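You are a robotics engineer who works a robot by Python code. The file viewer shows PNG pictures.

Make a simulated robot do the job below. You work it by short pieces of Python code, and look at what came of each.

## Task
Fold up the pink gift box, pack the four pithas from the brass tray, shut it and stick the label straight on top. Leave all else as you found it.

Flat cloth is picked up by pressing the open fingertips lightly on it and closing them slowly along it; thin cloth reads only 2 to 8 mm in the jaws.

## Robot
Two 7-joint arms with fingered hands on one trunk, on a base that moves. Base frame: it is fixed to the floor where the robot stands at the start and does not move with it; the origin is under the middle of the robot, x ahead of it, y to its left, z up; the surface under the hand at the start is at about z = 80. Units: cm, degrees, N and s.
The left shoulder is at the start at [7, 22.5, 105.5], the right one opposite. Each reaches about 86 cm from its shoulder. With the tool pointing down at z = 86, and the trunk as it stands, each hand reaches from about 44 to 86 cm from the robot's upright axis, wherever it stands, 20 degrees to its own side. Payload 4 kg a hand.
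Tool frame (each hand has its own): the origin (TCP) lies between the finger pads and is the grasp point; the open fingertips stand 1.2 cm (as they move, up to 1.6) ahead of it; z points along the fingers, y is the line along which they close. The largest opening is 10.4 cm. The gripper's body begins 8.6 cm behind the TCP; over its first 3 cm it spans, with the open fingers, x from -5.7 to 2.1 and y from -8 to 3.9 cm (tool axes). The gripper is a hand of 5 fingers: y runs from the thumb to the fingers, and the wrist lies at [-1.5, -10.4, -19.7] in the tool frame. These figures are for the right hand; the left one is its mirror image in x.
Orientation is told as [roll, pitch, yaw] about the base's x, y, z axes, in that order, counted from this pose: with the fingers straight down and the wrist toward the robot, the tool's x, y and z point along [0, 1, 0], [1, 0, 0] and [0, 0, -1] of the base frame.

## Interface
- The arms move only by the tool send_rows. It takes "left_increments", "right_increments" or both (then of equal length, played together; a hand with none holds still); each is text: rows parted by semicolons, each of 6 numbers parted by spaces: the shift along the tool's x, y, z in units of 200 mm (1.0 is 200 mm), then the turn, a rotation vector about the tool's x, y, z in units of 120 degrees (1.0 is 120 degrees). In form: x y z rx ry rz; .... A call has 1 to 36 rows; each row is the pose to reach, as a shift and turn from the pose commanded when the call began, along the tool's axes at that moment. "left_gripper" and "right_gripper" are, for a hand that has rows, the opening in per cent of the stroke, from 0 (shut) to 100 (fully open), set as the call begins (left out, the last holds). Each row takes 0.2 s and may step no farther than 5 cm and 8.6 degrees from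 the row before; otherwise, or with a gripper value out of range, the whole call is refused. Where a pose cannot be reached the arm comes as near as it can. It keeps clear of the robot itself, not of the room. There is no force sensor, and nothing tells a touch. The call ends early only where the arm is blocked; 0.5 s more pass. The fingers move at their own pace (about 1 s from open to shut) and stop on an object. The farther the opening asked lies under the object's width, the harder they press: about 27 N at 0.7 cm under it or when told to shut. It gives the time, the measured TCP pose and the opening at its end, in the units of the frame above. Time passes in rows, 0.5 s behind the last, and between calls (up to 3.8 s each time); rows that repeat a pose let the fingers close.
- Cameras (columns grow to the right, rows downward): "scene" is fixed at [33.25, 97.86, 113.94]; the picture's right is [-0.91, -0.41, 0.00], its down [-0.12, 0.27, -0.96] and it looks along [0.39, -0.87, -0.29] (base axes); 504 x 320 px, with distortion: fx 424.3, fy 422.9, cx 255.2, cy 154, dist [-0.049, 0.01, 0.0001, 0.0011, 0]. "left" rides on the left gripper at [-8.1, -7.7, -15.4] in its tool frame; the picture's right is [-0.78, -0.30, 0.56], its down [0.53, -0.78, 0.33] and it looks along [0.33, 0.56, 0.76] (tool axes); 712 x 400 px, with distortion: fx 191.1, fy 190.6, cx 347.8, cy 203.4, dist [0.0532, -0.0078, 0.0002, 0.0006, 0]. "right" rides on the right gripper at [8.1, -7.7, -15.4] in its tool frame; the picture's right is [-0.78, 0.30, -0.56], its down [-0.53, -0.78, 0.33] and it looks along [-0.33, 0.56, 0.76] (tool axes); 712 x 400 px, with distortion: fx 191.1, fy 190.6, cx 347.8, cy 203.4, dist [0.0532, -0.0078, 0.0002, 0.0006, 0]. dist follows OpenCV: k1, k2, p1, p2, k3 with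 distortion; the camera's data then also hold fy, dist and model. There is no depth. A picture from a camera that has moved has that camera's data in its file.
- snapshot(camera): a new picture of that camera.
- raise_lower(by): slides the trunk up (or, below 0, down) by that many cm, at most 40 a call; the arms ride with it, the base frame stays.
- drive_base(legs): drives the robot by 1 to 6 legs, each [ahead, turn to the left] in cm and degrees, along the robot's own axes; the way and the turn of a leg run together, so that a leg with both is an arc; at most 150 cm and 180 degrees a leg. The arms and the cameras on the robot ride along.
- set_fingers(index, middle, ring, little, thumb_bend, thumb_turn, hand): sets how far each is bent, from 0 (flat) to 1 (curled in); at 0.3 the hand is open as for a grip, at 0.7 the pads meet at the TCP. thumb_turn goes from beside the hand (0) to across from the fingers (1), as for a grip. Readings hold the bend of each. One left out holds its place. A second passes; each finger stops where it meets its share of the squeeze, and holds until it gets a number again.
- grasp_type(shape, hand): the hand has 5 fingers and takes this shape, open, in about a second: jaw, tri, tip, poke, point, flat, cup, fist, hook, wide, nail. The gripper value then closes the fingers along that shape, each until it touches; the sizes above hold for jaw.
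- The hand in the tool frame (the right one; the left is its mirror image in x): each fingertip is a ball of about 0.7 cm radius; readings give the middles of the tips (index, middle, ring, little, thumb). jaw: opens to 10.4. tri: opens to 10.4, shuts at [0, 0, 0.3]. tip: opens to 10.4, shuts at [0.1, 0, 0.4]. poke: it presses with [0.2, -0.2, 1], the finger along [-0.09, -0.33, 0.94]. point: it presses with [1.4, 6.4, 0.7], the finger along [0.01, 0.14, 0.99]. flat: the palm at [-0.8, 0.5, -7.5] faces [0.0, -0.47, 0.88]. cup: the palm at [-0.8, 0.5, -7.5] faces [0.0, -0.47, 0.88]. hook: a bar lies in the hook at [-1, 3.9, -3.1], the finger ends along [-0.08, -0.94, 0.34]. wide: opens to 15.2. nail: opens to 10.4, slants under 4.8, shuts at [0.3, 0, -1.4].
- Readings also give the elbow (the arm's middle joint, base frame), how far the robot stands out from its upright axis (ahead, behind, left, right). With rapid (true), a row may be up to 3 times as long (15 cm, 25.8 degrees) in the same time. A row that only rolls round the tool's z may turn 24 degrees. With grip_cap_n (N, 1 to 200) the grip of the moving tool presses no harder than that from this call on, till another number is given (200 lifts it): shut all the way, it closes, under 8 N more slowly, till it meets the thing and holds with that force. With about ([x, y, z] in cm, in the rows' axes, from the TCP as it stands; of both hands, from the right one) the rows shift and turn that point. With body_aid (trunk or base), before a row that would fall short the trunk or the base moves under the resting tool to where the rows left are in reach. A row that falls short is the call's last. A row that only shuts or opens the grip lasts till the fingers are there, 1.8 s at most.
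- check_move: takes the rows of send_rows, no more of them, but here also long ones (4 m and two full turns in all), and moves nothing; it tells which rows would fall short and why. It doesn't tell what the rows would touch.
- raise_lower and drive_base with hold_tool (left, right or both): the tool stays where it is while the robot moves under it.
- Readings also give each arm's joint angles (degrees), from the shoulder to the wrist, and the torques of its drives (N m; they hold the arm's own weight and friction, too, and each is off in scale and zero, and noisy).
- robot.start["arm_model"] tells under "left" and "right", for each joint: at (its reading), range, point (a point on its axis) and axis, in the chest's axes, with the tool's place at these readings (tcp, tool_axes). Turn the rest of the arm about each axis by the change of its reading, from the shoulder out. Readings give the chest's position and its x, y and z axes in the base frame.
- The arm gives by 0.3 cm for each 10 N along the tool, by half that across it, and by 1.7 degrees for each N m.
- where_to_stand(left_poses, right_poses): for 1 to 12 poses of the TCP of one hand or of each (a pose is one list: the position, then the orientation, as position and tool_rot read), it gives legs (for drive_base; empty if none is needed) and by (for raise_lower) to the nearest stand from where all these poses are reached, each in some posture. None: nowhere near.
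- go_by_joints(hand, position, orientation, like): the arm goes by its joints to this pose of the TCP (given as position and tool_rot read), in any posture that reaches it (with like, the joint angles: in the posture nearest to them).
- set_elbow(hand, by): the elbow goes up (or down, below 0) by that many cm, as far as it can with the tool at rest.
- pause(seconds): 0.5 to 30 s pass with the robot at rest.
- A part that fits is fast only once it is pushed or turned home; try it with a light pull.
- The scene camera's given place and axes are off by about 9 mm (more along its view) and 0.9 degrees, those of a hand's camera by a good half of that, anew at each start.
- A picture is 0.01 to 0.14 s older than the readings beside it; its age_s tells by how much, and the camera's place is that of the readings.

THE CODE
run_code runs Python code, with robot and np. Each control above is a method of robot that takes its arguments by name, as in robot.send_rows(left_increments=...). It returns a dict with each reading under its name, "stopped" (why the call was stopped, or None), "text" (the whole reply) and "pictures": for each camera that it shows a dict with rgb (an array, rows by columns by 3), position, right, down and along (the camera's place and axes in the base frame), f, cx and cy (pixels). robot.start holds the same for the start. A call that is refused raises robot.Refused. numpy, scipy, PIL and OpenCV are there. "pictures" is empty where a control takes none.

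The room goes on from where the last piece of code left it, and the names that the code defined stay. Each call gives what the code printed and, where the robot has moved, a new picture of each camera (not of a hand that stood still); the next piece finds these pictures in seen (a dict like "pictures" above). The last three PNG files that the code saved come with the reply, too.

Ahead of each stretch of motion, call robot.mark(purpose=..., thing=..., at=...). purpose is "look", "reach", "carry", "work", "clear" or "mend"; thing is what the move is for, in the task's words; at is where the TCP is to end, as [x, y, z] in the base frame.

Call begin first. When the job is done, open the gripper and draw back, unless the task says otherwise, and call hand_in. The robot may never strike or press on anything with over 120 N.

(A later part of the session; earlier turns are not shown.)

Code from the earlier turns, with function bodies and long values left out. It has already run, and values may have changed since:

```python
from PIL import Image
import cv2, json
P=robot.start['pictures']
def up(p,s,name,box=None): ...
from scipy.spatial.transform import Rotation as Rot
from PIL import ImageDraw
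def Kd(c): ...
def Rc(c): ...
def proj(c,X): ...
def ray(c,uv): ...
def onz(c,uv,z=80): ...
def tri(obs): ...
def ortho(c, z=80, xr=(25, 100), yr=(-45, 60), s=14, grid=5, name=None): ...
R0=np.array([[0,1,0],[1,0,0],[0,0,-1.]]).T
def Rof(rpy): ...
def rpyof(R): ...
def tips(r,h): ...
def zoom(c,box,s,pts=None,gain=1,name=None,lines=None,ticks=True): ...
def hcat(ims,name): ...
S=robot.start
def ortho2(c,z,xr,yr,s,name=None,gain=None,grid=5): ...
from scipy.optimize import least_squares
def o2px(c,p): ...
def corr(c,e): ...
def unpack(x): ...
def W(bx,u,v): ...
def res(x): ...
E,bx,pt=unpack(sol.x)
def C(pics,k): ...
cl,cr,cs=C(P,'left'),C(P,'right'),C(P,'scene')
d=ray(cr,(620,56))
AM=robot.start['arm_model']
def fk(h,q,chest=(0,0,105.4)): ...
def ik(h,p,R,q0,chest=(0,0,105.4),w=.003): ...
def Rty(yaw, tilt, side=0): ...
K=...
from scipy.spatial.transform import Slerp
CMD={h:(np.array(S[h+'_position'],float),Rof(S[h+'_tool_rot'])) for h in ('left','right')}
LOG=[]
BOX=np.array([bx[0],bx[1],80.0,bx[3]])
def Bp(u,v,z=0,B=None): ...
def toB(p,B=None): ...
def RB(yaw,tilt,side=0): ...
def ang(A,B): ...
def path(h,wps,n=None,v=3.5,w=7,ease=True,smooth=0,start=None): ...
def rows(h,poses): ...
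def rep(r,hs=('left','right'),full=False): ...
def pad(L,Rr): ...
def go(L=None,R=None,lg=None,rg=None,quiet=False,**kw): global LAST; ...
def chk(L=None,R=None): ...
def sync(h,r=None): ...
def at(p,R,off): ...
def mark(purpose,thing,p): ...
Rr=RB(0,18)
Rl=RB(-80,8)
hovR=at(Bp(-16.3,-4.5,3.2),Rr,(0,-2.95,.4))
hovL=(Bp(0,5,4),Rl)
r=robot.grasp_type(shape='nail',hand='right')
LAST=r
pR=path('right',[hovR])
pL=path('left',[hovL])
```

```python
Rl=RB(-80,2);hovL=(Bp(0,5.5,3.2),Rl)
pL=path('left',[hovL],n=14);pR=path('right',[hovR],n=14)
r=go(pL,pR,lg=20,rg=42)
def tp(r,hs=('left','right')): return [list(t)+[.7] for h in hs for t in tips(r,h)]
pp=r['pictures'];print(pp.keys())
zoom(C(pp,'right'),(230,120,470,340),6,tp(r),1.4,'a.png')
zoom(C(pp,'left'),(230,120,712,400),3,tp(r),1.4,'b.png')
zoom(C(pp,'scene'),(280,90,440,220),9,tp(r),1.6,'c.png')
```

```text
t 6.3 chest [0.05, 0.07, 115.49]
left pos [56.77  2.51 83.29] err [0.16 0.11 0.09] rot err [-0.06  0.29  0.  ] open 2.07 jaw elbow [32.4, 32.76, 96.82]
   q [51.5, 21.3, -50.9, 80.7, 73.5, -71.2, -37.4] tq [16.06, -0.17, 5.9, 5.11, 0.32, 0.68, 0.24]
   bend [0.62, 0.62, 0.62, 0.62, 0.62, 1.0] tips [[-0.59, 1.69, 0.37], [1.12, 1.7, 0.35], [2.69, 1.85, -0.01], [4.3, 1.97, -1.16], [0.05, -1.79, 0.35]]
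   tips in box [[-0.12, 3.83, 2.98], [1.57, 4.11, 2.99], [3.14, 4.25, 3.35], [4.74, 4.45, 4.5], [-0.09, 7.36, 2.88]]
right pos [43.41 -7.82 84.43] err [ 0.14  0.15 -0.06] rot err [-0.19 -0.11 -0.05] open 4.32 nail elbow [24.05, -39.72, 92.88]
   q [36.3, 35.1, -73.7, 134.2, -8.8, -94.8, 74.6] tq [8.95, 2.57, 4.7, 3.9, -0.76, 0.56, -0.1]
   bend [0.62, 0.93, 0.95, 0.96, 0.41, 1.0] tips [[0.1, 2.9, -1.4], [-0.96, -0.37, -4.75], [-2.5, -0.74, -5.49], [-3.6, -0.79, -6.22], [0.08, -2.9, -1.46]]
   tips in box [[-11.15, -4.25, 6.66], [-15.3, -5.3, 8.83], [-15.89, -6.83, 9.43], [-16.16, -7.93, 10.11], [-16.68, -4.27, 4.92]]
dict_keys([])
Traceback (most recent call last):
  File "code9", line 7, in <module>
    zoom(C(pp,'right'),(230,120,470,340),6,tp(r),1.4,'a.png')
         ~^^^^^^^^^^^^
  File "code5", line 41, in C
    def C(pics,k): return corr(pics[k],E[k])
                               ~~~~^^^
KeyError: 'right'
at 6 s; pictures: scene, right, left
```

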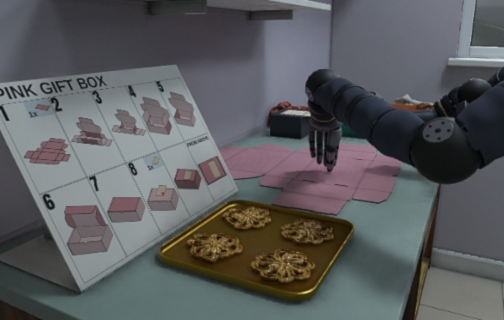

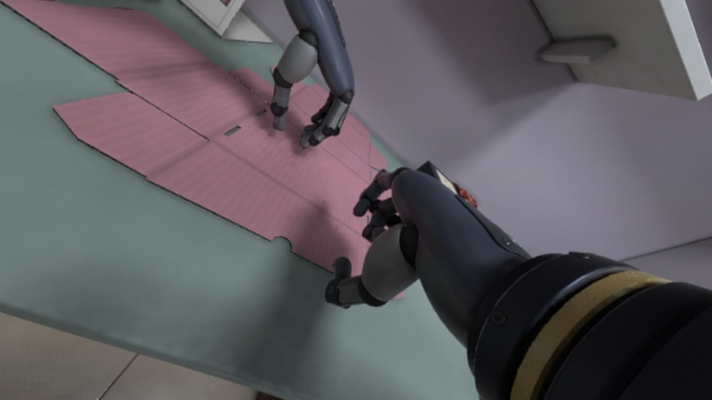

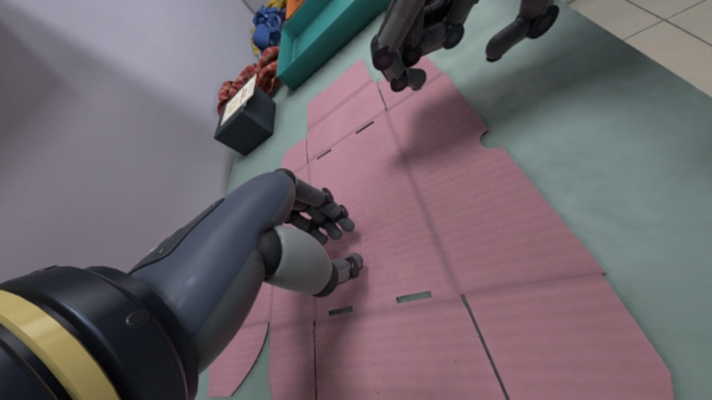

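```python
pp=dict(seen);P1=pp;r1=LAST;r=LAST
zoom(C(pp,'right'),(260,160,420,320),8,tp(r),1.8,'a.png')
zoom(C(pp,'left'),(360,0,580,110),8,tp(r),1.8,'b.png')
hcat([ortho2(C(pp,'left'),80.18,(36,76),(-22,14),24),ortho2(C(pp,'right'),80.18,(36,76),(-10,26),24)],'c.png')
```

```text
at 6 s; pictures: a.png, b.png, c.png
```

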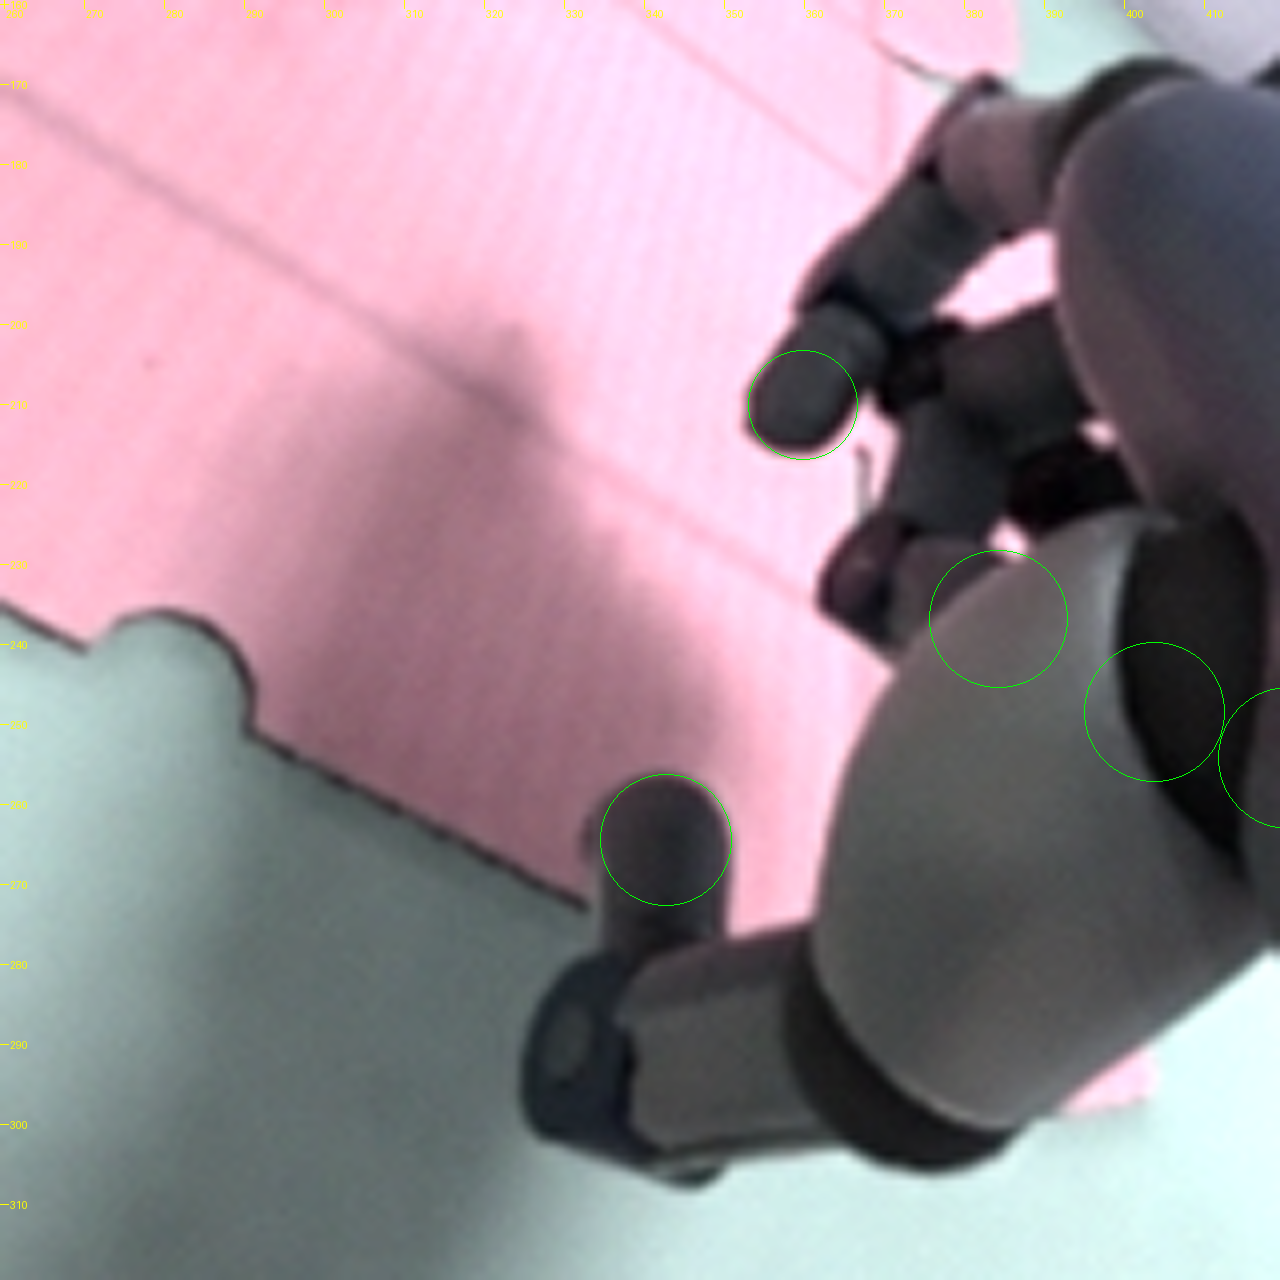

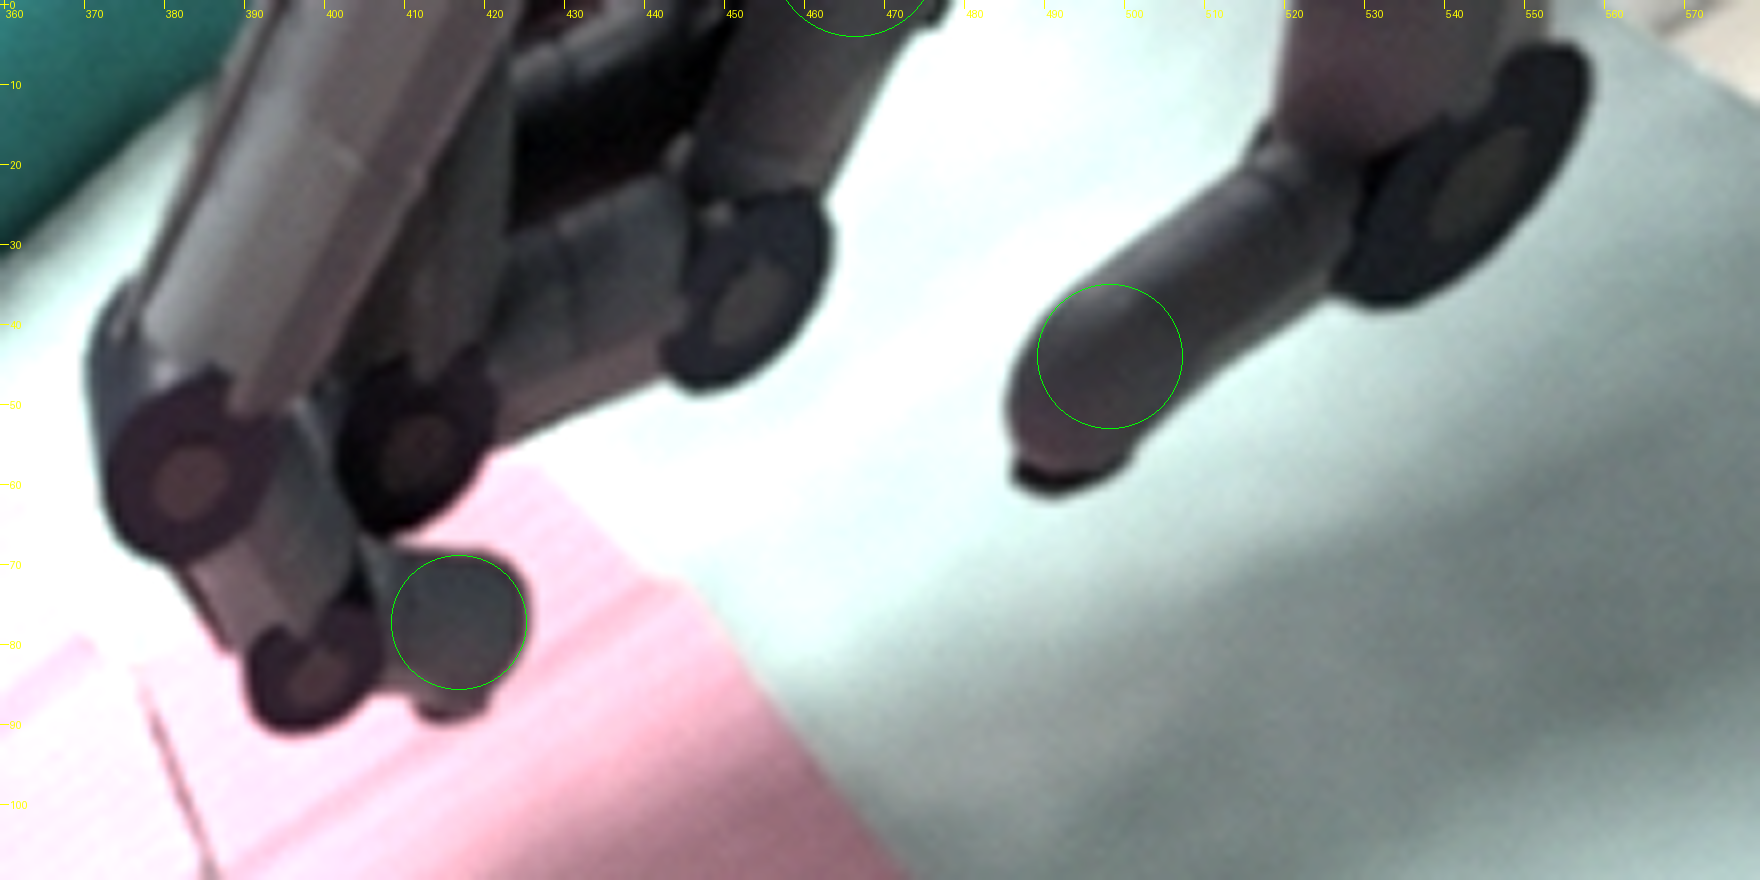

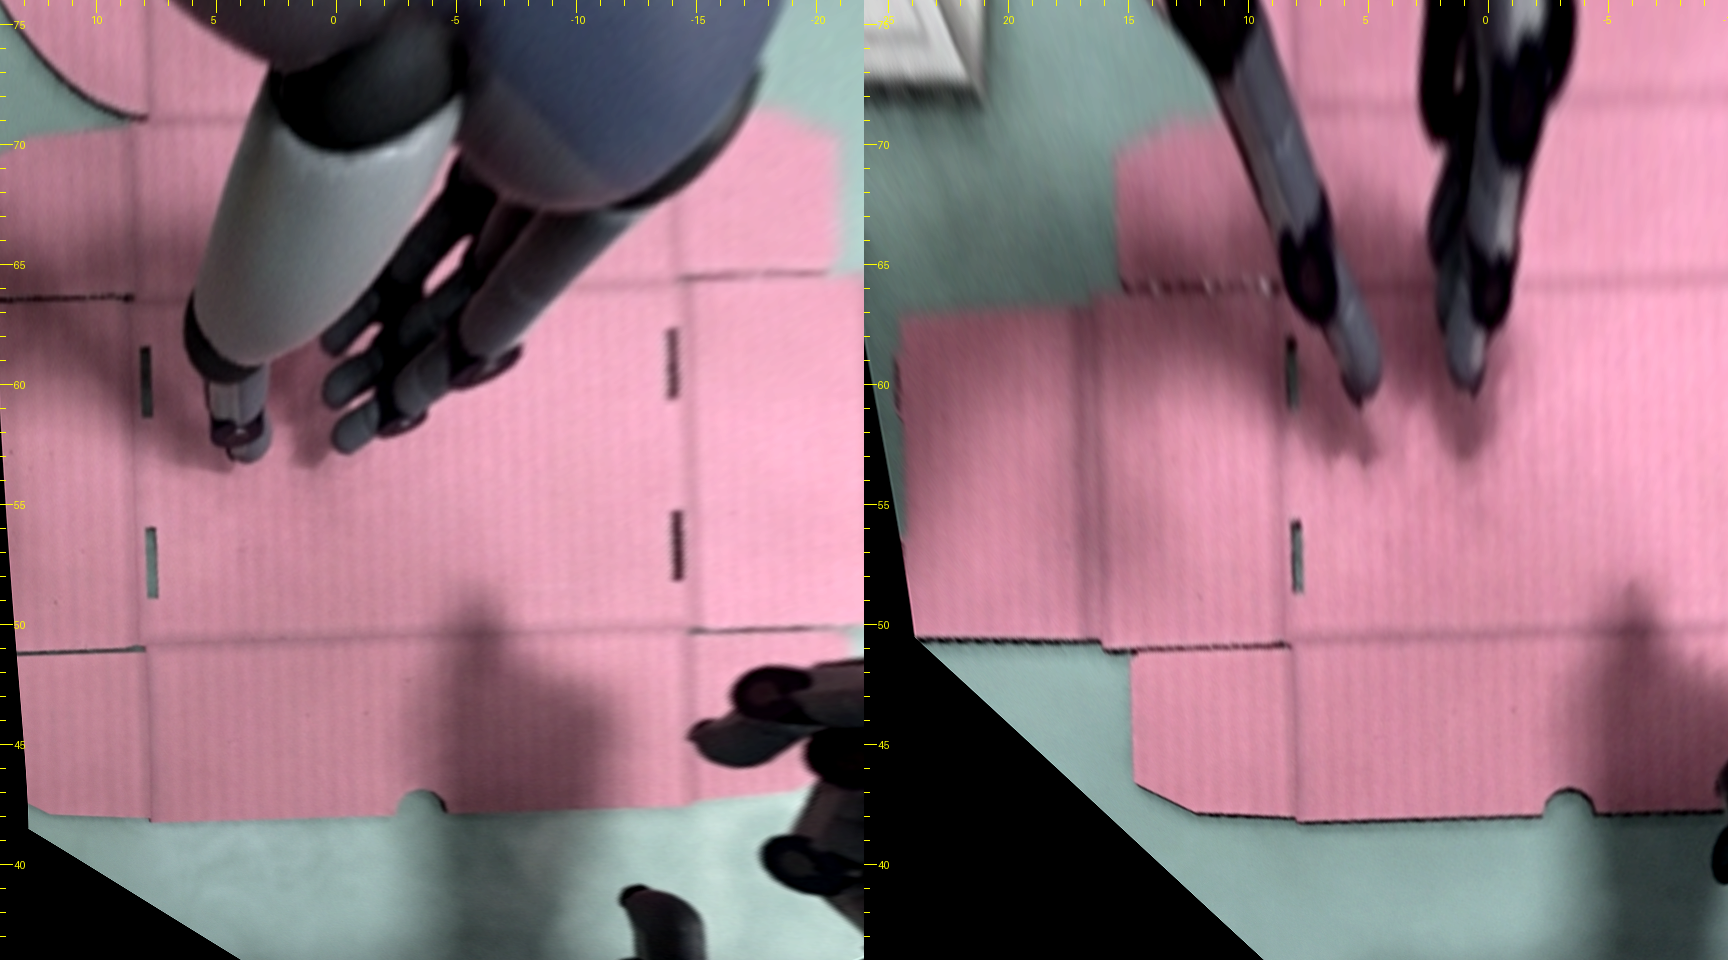

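```python
def planeview(c,o,ex,ey,xr,yr,s,name=None,gain=1.5,pts=None,grid=1):
    o,ex,ey=map(lambda a:np.array(a,float),(o,ex,ey))
    xs=xr[0]+(np.arange(int((xr[1]-xr[0])*s))+.5)/s; ys=yr[1]-(np.arange(int((yr[1]-yr[0])*s))+.5)/s
    X,Y=np.meshgrid(xs,ys)
    uv=np.nan_to_num(proj(c,o+X[...,None]*ex+Y[...,None]*ey),nan=-10).astype(np.float32)
    im=cv2.remap(c['rgb'],uv[...,0],uv[...,1],cv2.INTER_CUBIC).astype(float)/255
    I=Image.fromarray((255*np.clip(im,0,1)**(1/gain)).astype(np.uint8));D=ImageDraw.Draw(I,'RGBA')
    for x in np.arange(np.ceil(xr[0]/grid)*grid,xr[1],grid):
        u=(x-xr[0])*s;D.line([(u,0),(u,I.size[1])],fill=(255,255,0,45));D.text((u+2,2),'%g'%x,fill=(255,255,0))
    for y in np.arange(np.ceil(yr[0]/grid)*grid,yr[1],grid):
        v=(yr[1]-y)*s;D.line([(0,v),(I.size[0],v)],fill=(255,255,0,45));D.text((2,v),'%g'%y,fill=(255,255,0))
    for X in pts or []:
        d=np.array(X[:3])-o;u=(d@ex-xr[0])*s;v=(yr[1]-d@ey)*s;rr=(X[3] if len(X)>3 else .05)*s
        D.ellipse([u-rr,v-rr,u+rr,v+rr],outline=(0,255,0))
    if name:I.save(name)
    return I
def tool(r,h): return np.array(r[h+'_position']),Rof(r[h+'_tool_rot'])
p_,R_=tool(r,'right')
planeview(C(pp,'left'),p_+R_[:,0]*.1,R_[:,1],-R_[:,2],(-8,8),(-2,7),90,'a.png',1.8,tp(r,['right']))
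p_,R_=tool(r,'left')
planeview(C(pp,'right'),p_,-R_[:,1],-R_[:,2],(-10,12),(-3,18),60,'b.png',1.8,tp(r,['left']))
p_,R_=tool(r,'right')
print('thumb IP joint',(lambda X:(R_.T@(X[0]-p_),X[1]))(tri([(C(pp,'left'),(544.5,24)),(C(pp,'right'),(330,290.5))])))
print('nail corner',(lambda X:(R_.T@(X[0]-p_),X[1]))(tri([(C(pp,'left'),(493,60)),(C(pp,'right'),(332.7,263.5))])))
print(R_.T@(C(pp,'left')['position']-p_))
```

```text
thumb IP joint (array([ 0.66, -5.22, -1.92]), [array([0.3, 0.2]), array([ 0.3, -0.1])])
nail corner (array([ 0.39, -2.84, -0.49]), [array([1.3, 1.2]), array([ 1.5, -0.3])])
[ 16.1    8.06 -11.67]
at 6 s; pictures: a.png, b.png
```

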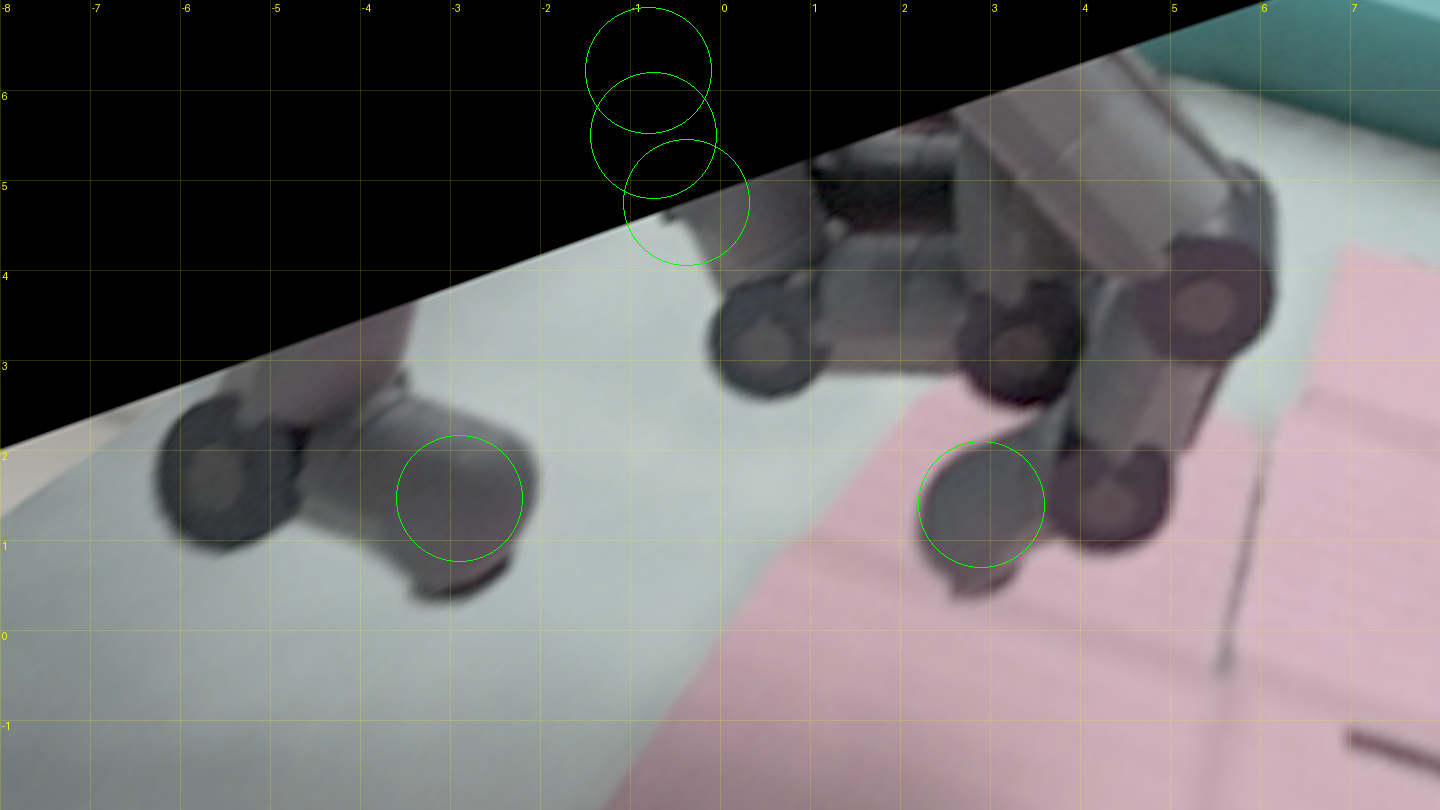

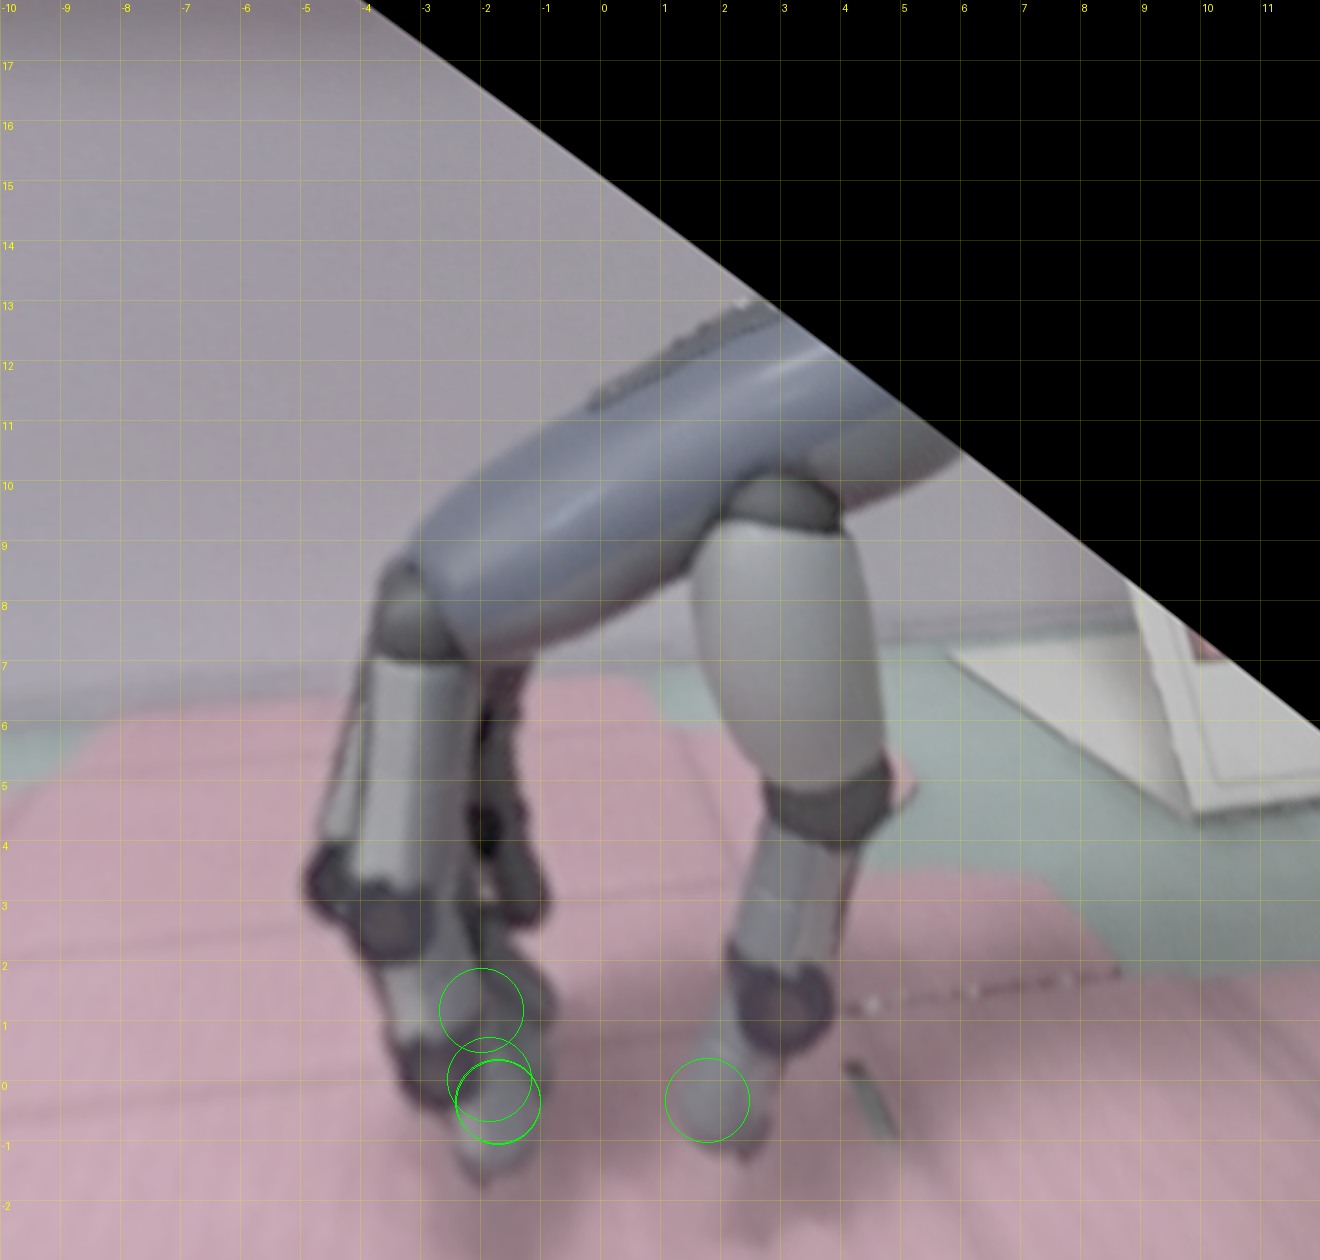

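```python
NAIL=np.array([0.1,-2.87,-0.5])
def nailpos(r,h='right'):
    p,R=tool(r,h);t=np.array(r[h+'_fingertips'][4]);return toB(p+R@(t+np.array([0,.03,.96])))
Rr=RB(0,8);Rl=RB(-80,0)
tL=(Bp(0,5.5,1.0),Rl);tR=at(Bp(-15.8,-4.5,-.05),Rr,NAIL)
mark('reach','pink gift box front wall',tR[0])
pL=path('left',[(Bp(0,5.5,1.6),Rl)],n=3,ease=False);pL+=path('left',[tL],n=4,start=pL[-1])
pR=path('right',[at(Bp(-15.8,-4.5,.6),Rr,NAIL)],n=4);pR+=path('right',[tR],n=3,start=pR[-1])
r=go(pL,pR);print('nail',nailpos(r))
def snap(*ks): return {k:robot.snapshot(camera=k)['pictures'][k] for k in (ks or ('left','right','scene'))}
pp=snap()
p_,R_=tool(r,'right');ex=Bp(1,0)-Bp(0,0);ey=Bp(0,1)-Bp(0,0);ez=np.array([0,0,1.])
planeview(C(pp,'left'),Bp(0,-4.4,0),ex,ez,(-20,-6),(-2,5),100,'a.png',1.8,tp(r,['right']))
```

```text
t 8.1 chest [-0.23, 0.01, 115.64]
left pos [56.64  2.42 81.36] err [0.03 0.02 0.36] rot err [-0.1  -0.02  0.11] open 2.05 jaw elbow [32.46, 32.59, 96.66]
   q [51.1, 20.3, -52.2, 78.9, 71.8, -70.6, -37.9] tq [12.9, -0.13, 2.85, 3.25, -0.14, 0.11, 0.15]
   bend [0.62, 0.62, 0.62, 0.62, 0.62, 1.0] tips [[-0.59, 1.69, 0.37], [1.12, 1.7, 0.35], [2.69, 1.85, -0.01], [4.3, 1.97, -1.16], [-0.01, -1.81, 0.31]]
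   tips in box [[-0.25, 3.75, 0.99], [1.44, 4.04, 1.01], [3.01, 4.17, 1.37], [4.61, 4.34, 2.52], [-0.29, 7.3, 1.05]]
right pos [43.96 -8.09 79.92] err [-0.04 -0.04  0.07] rot err [-0.3  -0.01 -0.23] open 4.32 nail elbow [24.39, -40.1, 92.97]
   q [36.5, 34.6, -71.5, 126.5, 2.5, -90.2, 73.8] tq [9.34, 1.8, 4.75, 3.62, -0.78, 0.5, -0.14]
   bend [0.62, 0.93, 0.95, 0.96, 0.41, 1.0] tips [[0.1, 2.9, -1.4], [-0.96, -0.37, -4.75], [-2.5, -0.74, -5.49], [-3.6, -0.79, -6.22], [0.08, -2.9, -1.46]]
   tips in box [[-10.25, -4.54, 1.71], [-13.96, -5.57, 4.58], [-14.44, -7.1, 5.27], [-14.59, -8.2, 5.99], [-16.01, -4.54, 0.96]]
nail [-15.84  -4.55   0.02]
at 8 s; pictures: scene, right, left, a.png
```

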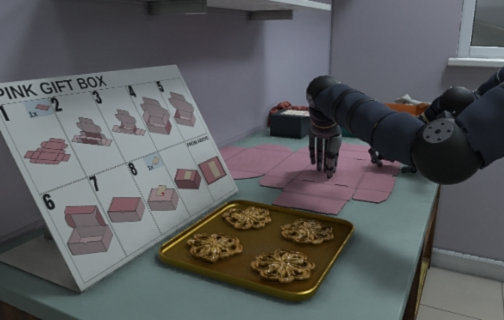

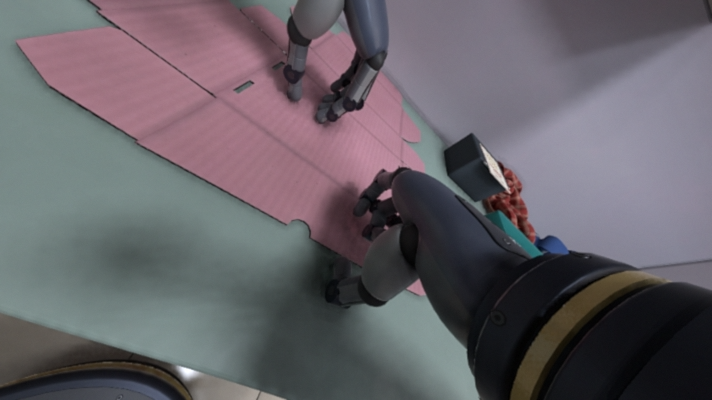

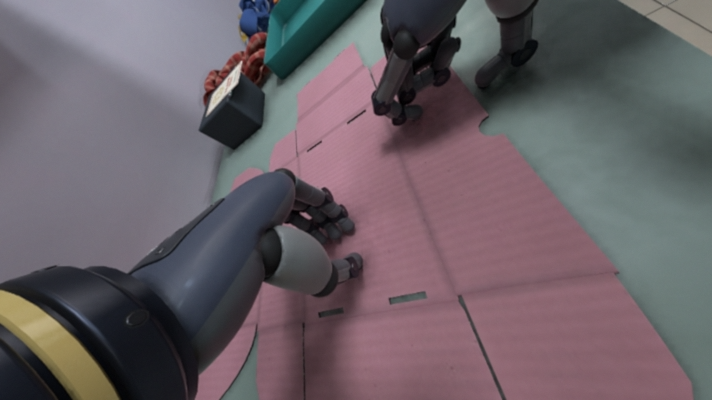

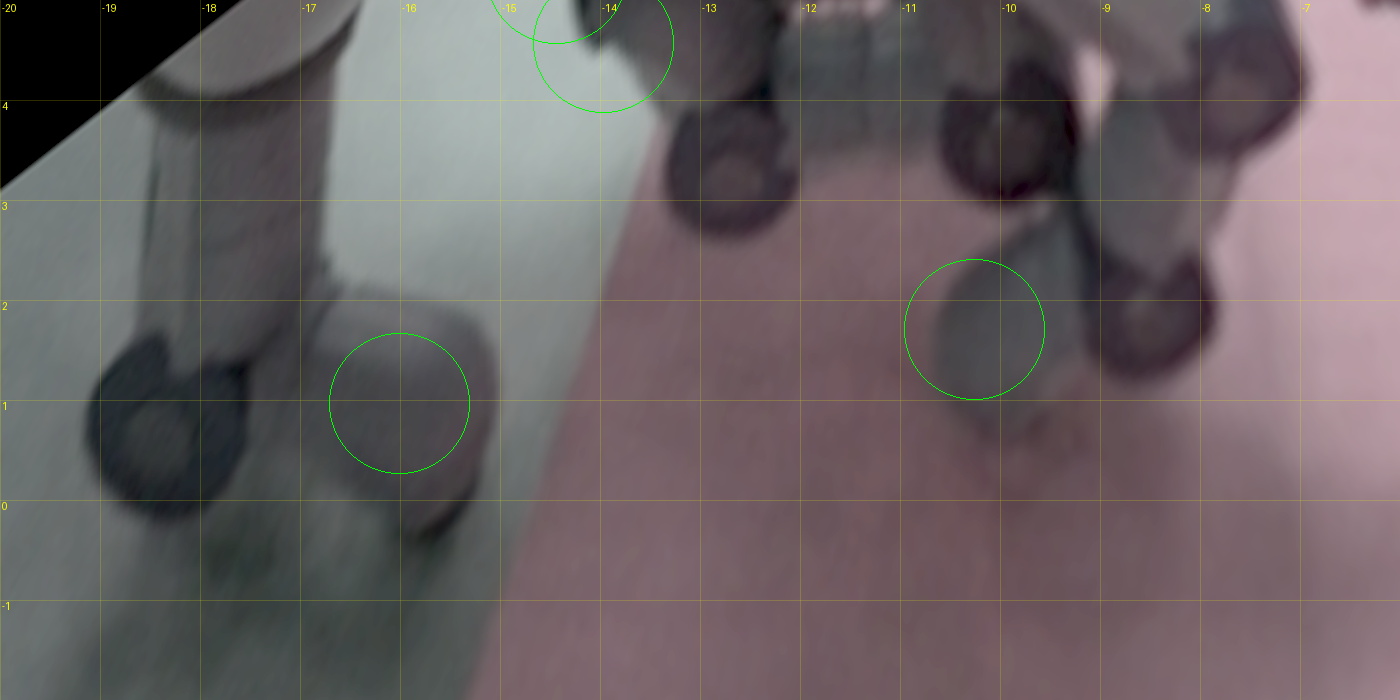

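```python
tR=at(Bp(-14.45,-4.5,-.2),Rr,NAIL)
mark('work','pink gift box front wall',tR[0])
pR=[at(Bp(u,-4.5,z),Rr,NAIL) for u,z in [(-15.6,-.15),(-15.3,-.2),(-15.0,-.2),(-14.8,-.2),(-14.6,-.2),(-14.45,-.2)]]
r=go(R=pR);print('nail',nailpos(r));rep(r,['left'])
pp=snap()
planeview(C(pp,'left'),Bp(0,-4.4,0),ex,ez,(-20,-6),(-2,5),100,'a.png',1.8,tp(r,['right']))
zoom(C(pp,'right'),(260,180,420,320),8,tp(r),2.0,'b.png')
```

```text
t 9.8 chest [-0.26, -0.02, 115.64]
right pos [45.35 -8.04 79.73] err [-0.   -0.03  0.03] rot err [-0.3   0.09 -0.23] open 4.43 nail elbow [24.58, -39.37, 93.18]
   q [37.2, 34.2, -70.6, 124.3, 3.7, -88.7, 72.9] tq [10.5, 2.03, 5.81, 3.07, -1.25, 1.01, 0.02]
   bend [0.62, 0.93, 0.95, 0.96, 0.4, 1.0] tips [[0.1, 2.9, -1.4], [-0.96, -0.37, -4.75], [-2.5, -0.74, -5.49], [-3.6, -0.79, -6.22], [0.08, -2.9, -1.46]]
   tips in box [[-8.86, -4.53, 1.51], [-12.56, -5.56, 4.39], [-13.04, -7.09, 5.08], [-13.19, -8.19, 5.8], [-14.61, -4.53, 0.78]]
nail [-14.45  -4.53  -0.17]
t 9.8 chest [-0.26, -0.02, 115.64]
left pos [56.64  2.42 81.35] err [0.03 0.02 0.35] rot err [-0.06 -0.22 -0.09] open 2.09 jaw elbow [32.46, 32.59, 96.66]
   q [51.1, 20.3, -52.3, 78.8, 71.7, -70.6, -37.9] tq [12.8, -0.27, 3.08, 3.57, 0.2, 0.02, 0.2]
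   bend [0.62, 0.62, 0.62, 0.62, 0.62, 1.0] tips [[-0.59, 1.83, 0.46], [1.12, 1.7, 0.35], [2.69, 1.85, -0.01], [4.3, 1.97, -1.16], [0.03, -1.76, 0.31]]
   tips in box [[-0.23, 3.61, 0.89], [1.43, 4.04, 1.01], [3.0, 4.16, 1.37], [4.61, 4.32, 2.53], [-0.24, 7.26, 1.04]]
at 10 s; pictures: scene, right, a.png, b.png
```

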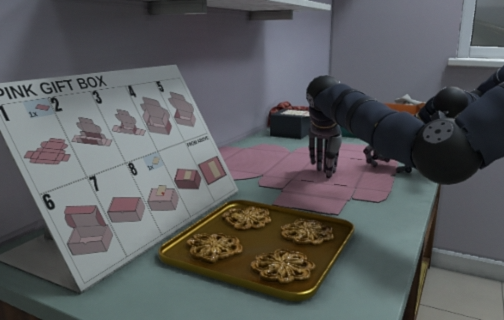

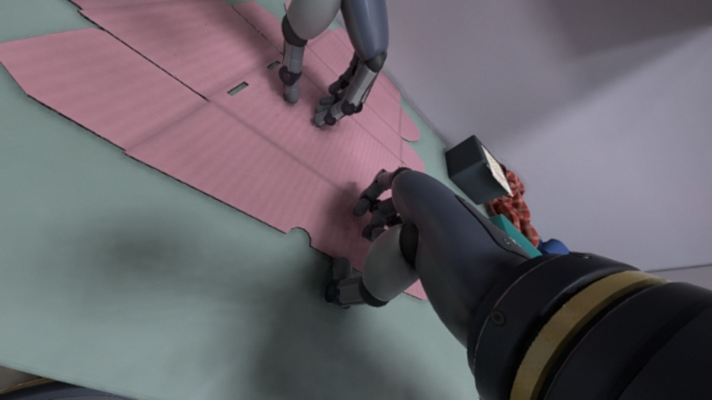

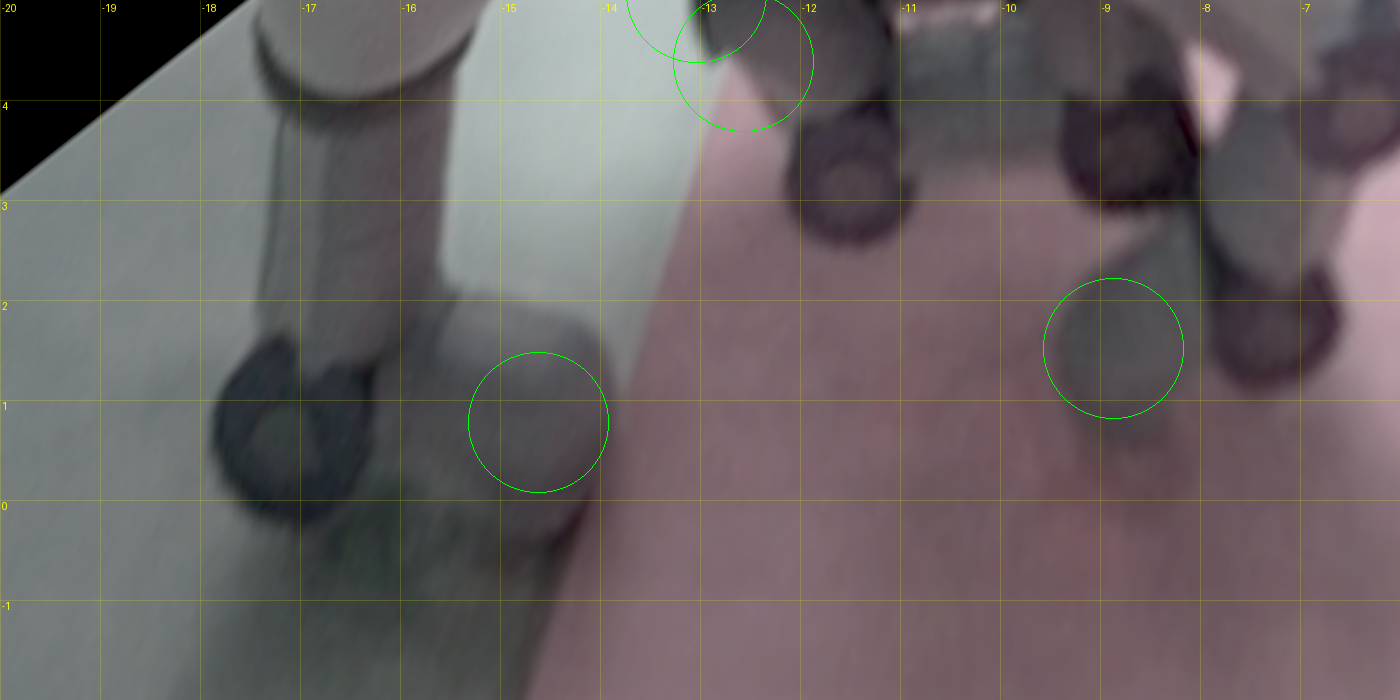

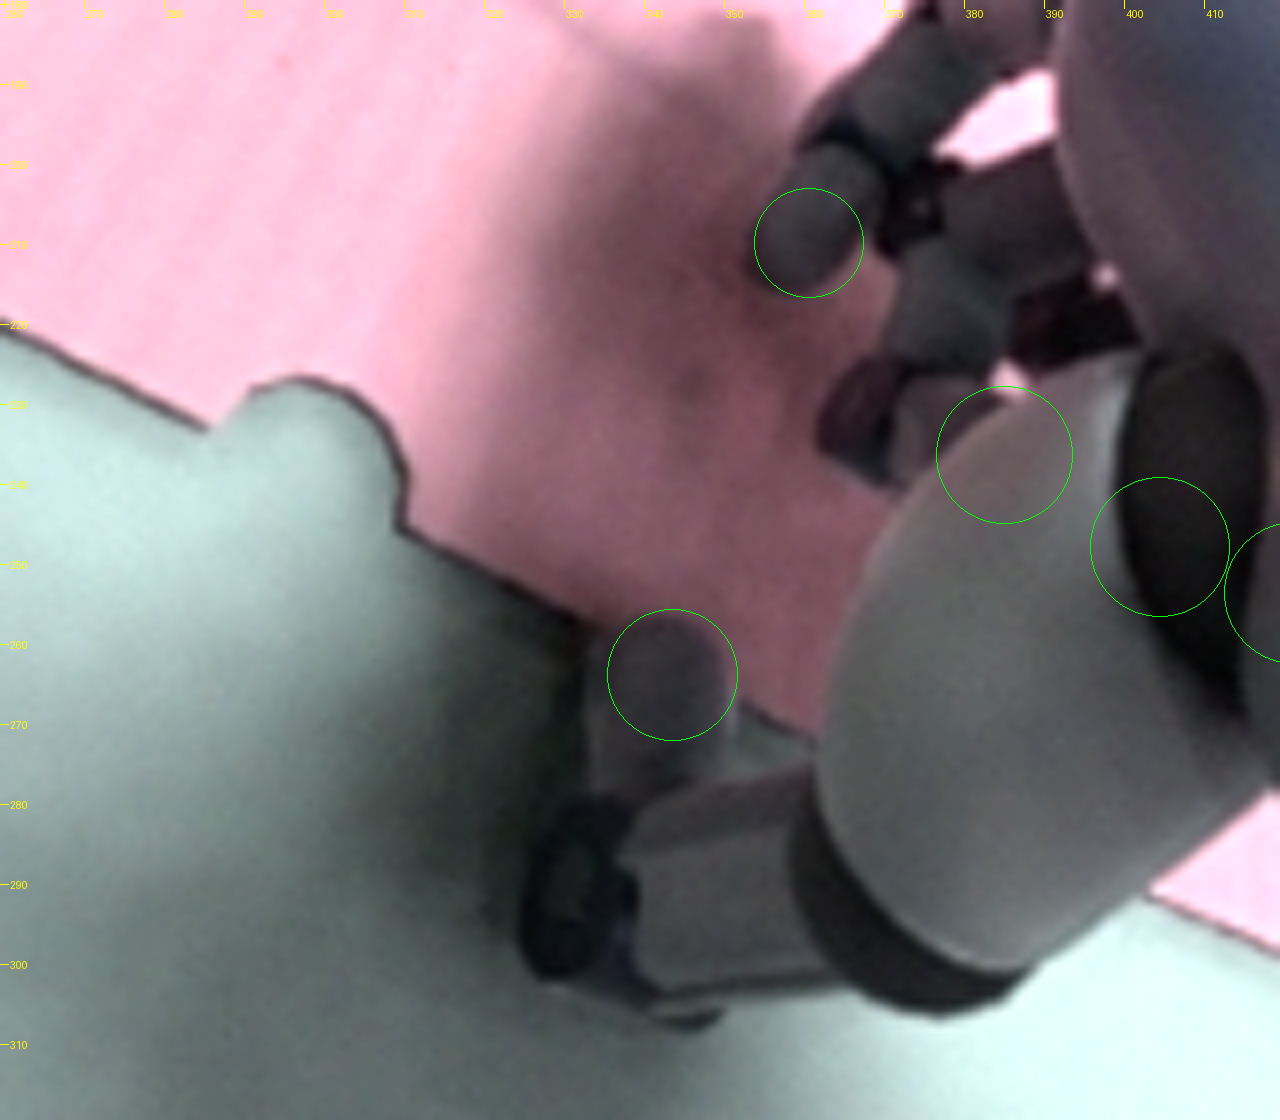

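```python
def boxlines(B=None,fw=0,bw=0,eFL=0,eFR=0,eBL=0,eBR=0,sL=(0,0,0),sR=(0,0,0),lid=0,dL=0,dR=0,tk=0,z0=.1,named=False):
    B=BOX if B is None else B
    def hinge(p,a,deg):
        Rm=Rot.from_rotvec(np.array(a,float)*np.radians(deg)).as_matrix();T=np.eye(4);p=np.array([p[0],p[1],z0]);T[:3,:3]=Rm;T[:3,3]=p-Rm@p;return T
    out={}
    def add(n,T,pts):
        Q=np.array([[u,v,z0,1] for u,v in pts])@T.T;out[n]=np.array([Bp(*q[:3],B=B) for q in Q])
    I4=np.eye(4)
    add('base',I4,[(-7.25,11.6),(7.25,11.6),(7.25,-11.6),(-7.25,-11.6),(-7.25,11.6)])
    TF=hinge((-7.25,0),(0,1,0),fw);TB=hinge((7.25,0),(0,-1,0),bw);TL=TB@hinge((14.74,0),(0,-1,0),lid)
    add('fw',TF,[(-7.25,11.28),(-14.72,11.28),(-14.72,1.03),(-14.0,.75),(-13.67,0),(-14.0,-.75),(-14.72,-1.03),(-14.72,-11.28),(-7.25,-11.28)])
    add('bw',TB,[(7.25,11.28),(14.74,11.28),(14.74,-11.28),(7.25,-11.28)])
    add('lid',TL,[(14.74,10.55),(28.8,10.55),(28.8,-10.55),(14.74,-10.55)])
    add('tk',TL@hinge((28.8,0),(0,-1,0),tk),[(28.8,10.15),(34.3,10.05),(35.4,9.5),(35.8,8.6),(35.8,-8.6),(35.4,-9.5),(34.3,-10.05),(28.8,-10.15)])
    for s,n,eF,eB,sw,d in ((1,'L',eFL,eBL,sL,dL),(-1,'R',eFR,eBR,sR,dR)):
        m=lambda L:[(u,v*s) for u,v in L]
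        add('eF'+n,TF@hinge((0,11.28*s),(s,0,0),eF),m([(-7.45,11.28),(-7.45,18.05),(-12.95,18.05),(-14.22,15.6),(-14.55,11.28)]))
        add('eB'+n,TB@hinge((0,11.28*s),(s,0,0),eB),m([(7.45,11.28),(7.45,18.05),(12.95,18.05),(14.22,15.6),(14.55,11.28)]))
        add('d'+n,TL@hinge((0,10.55*s),(s,0,0),d),m([(14.95,10.55),(15.4,12.3),(16.9,14.2),(18.6,15.6),(20.94,17.08),(25.87,17.1),(28.3,10.55)]))
        T1=hinge((0,11.6*s),(s,0,0),sw[0]);T2=T1@hinge((0,19.17*s),(s,0,0),sw[1]);T3=T2@hinge((0,19.85*s),(s,0,0),sw[2])
        add('ow'+n,T1,m([(-7.28,11.6),(-7.28,19.17),(7.28,19.17),(7.28,11.6)]))
        add('iw'+n,T3,m([(-6.8,19.85),(-6.6,27.15),(6.6,27.15),(6.8,19.85),(-6.8,19.85)]))
        for k in (-1,1): add('slot%s%d'%(n,k),I4,m([(k*2.3,10.75),(k*5.3,10.75),(k*5.3,11.2),(k*2.3,11.2),(k*2.3,10.75)]))
    return out if named else list(out.values())
zoom(C(pp,'left'),(150,0,712,400),3,None,1.2,'a.png',boxlines())
zoom(C(pp,'right'),(0,0,480,320),3.5,None,1.2,'b.png',boxlines())
```

```text
at 10 s; pictures: a.png, b.png
```

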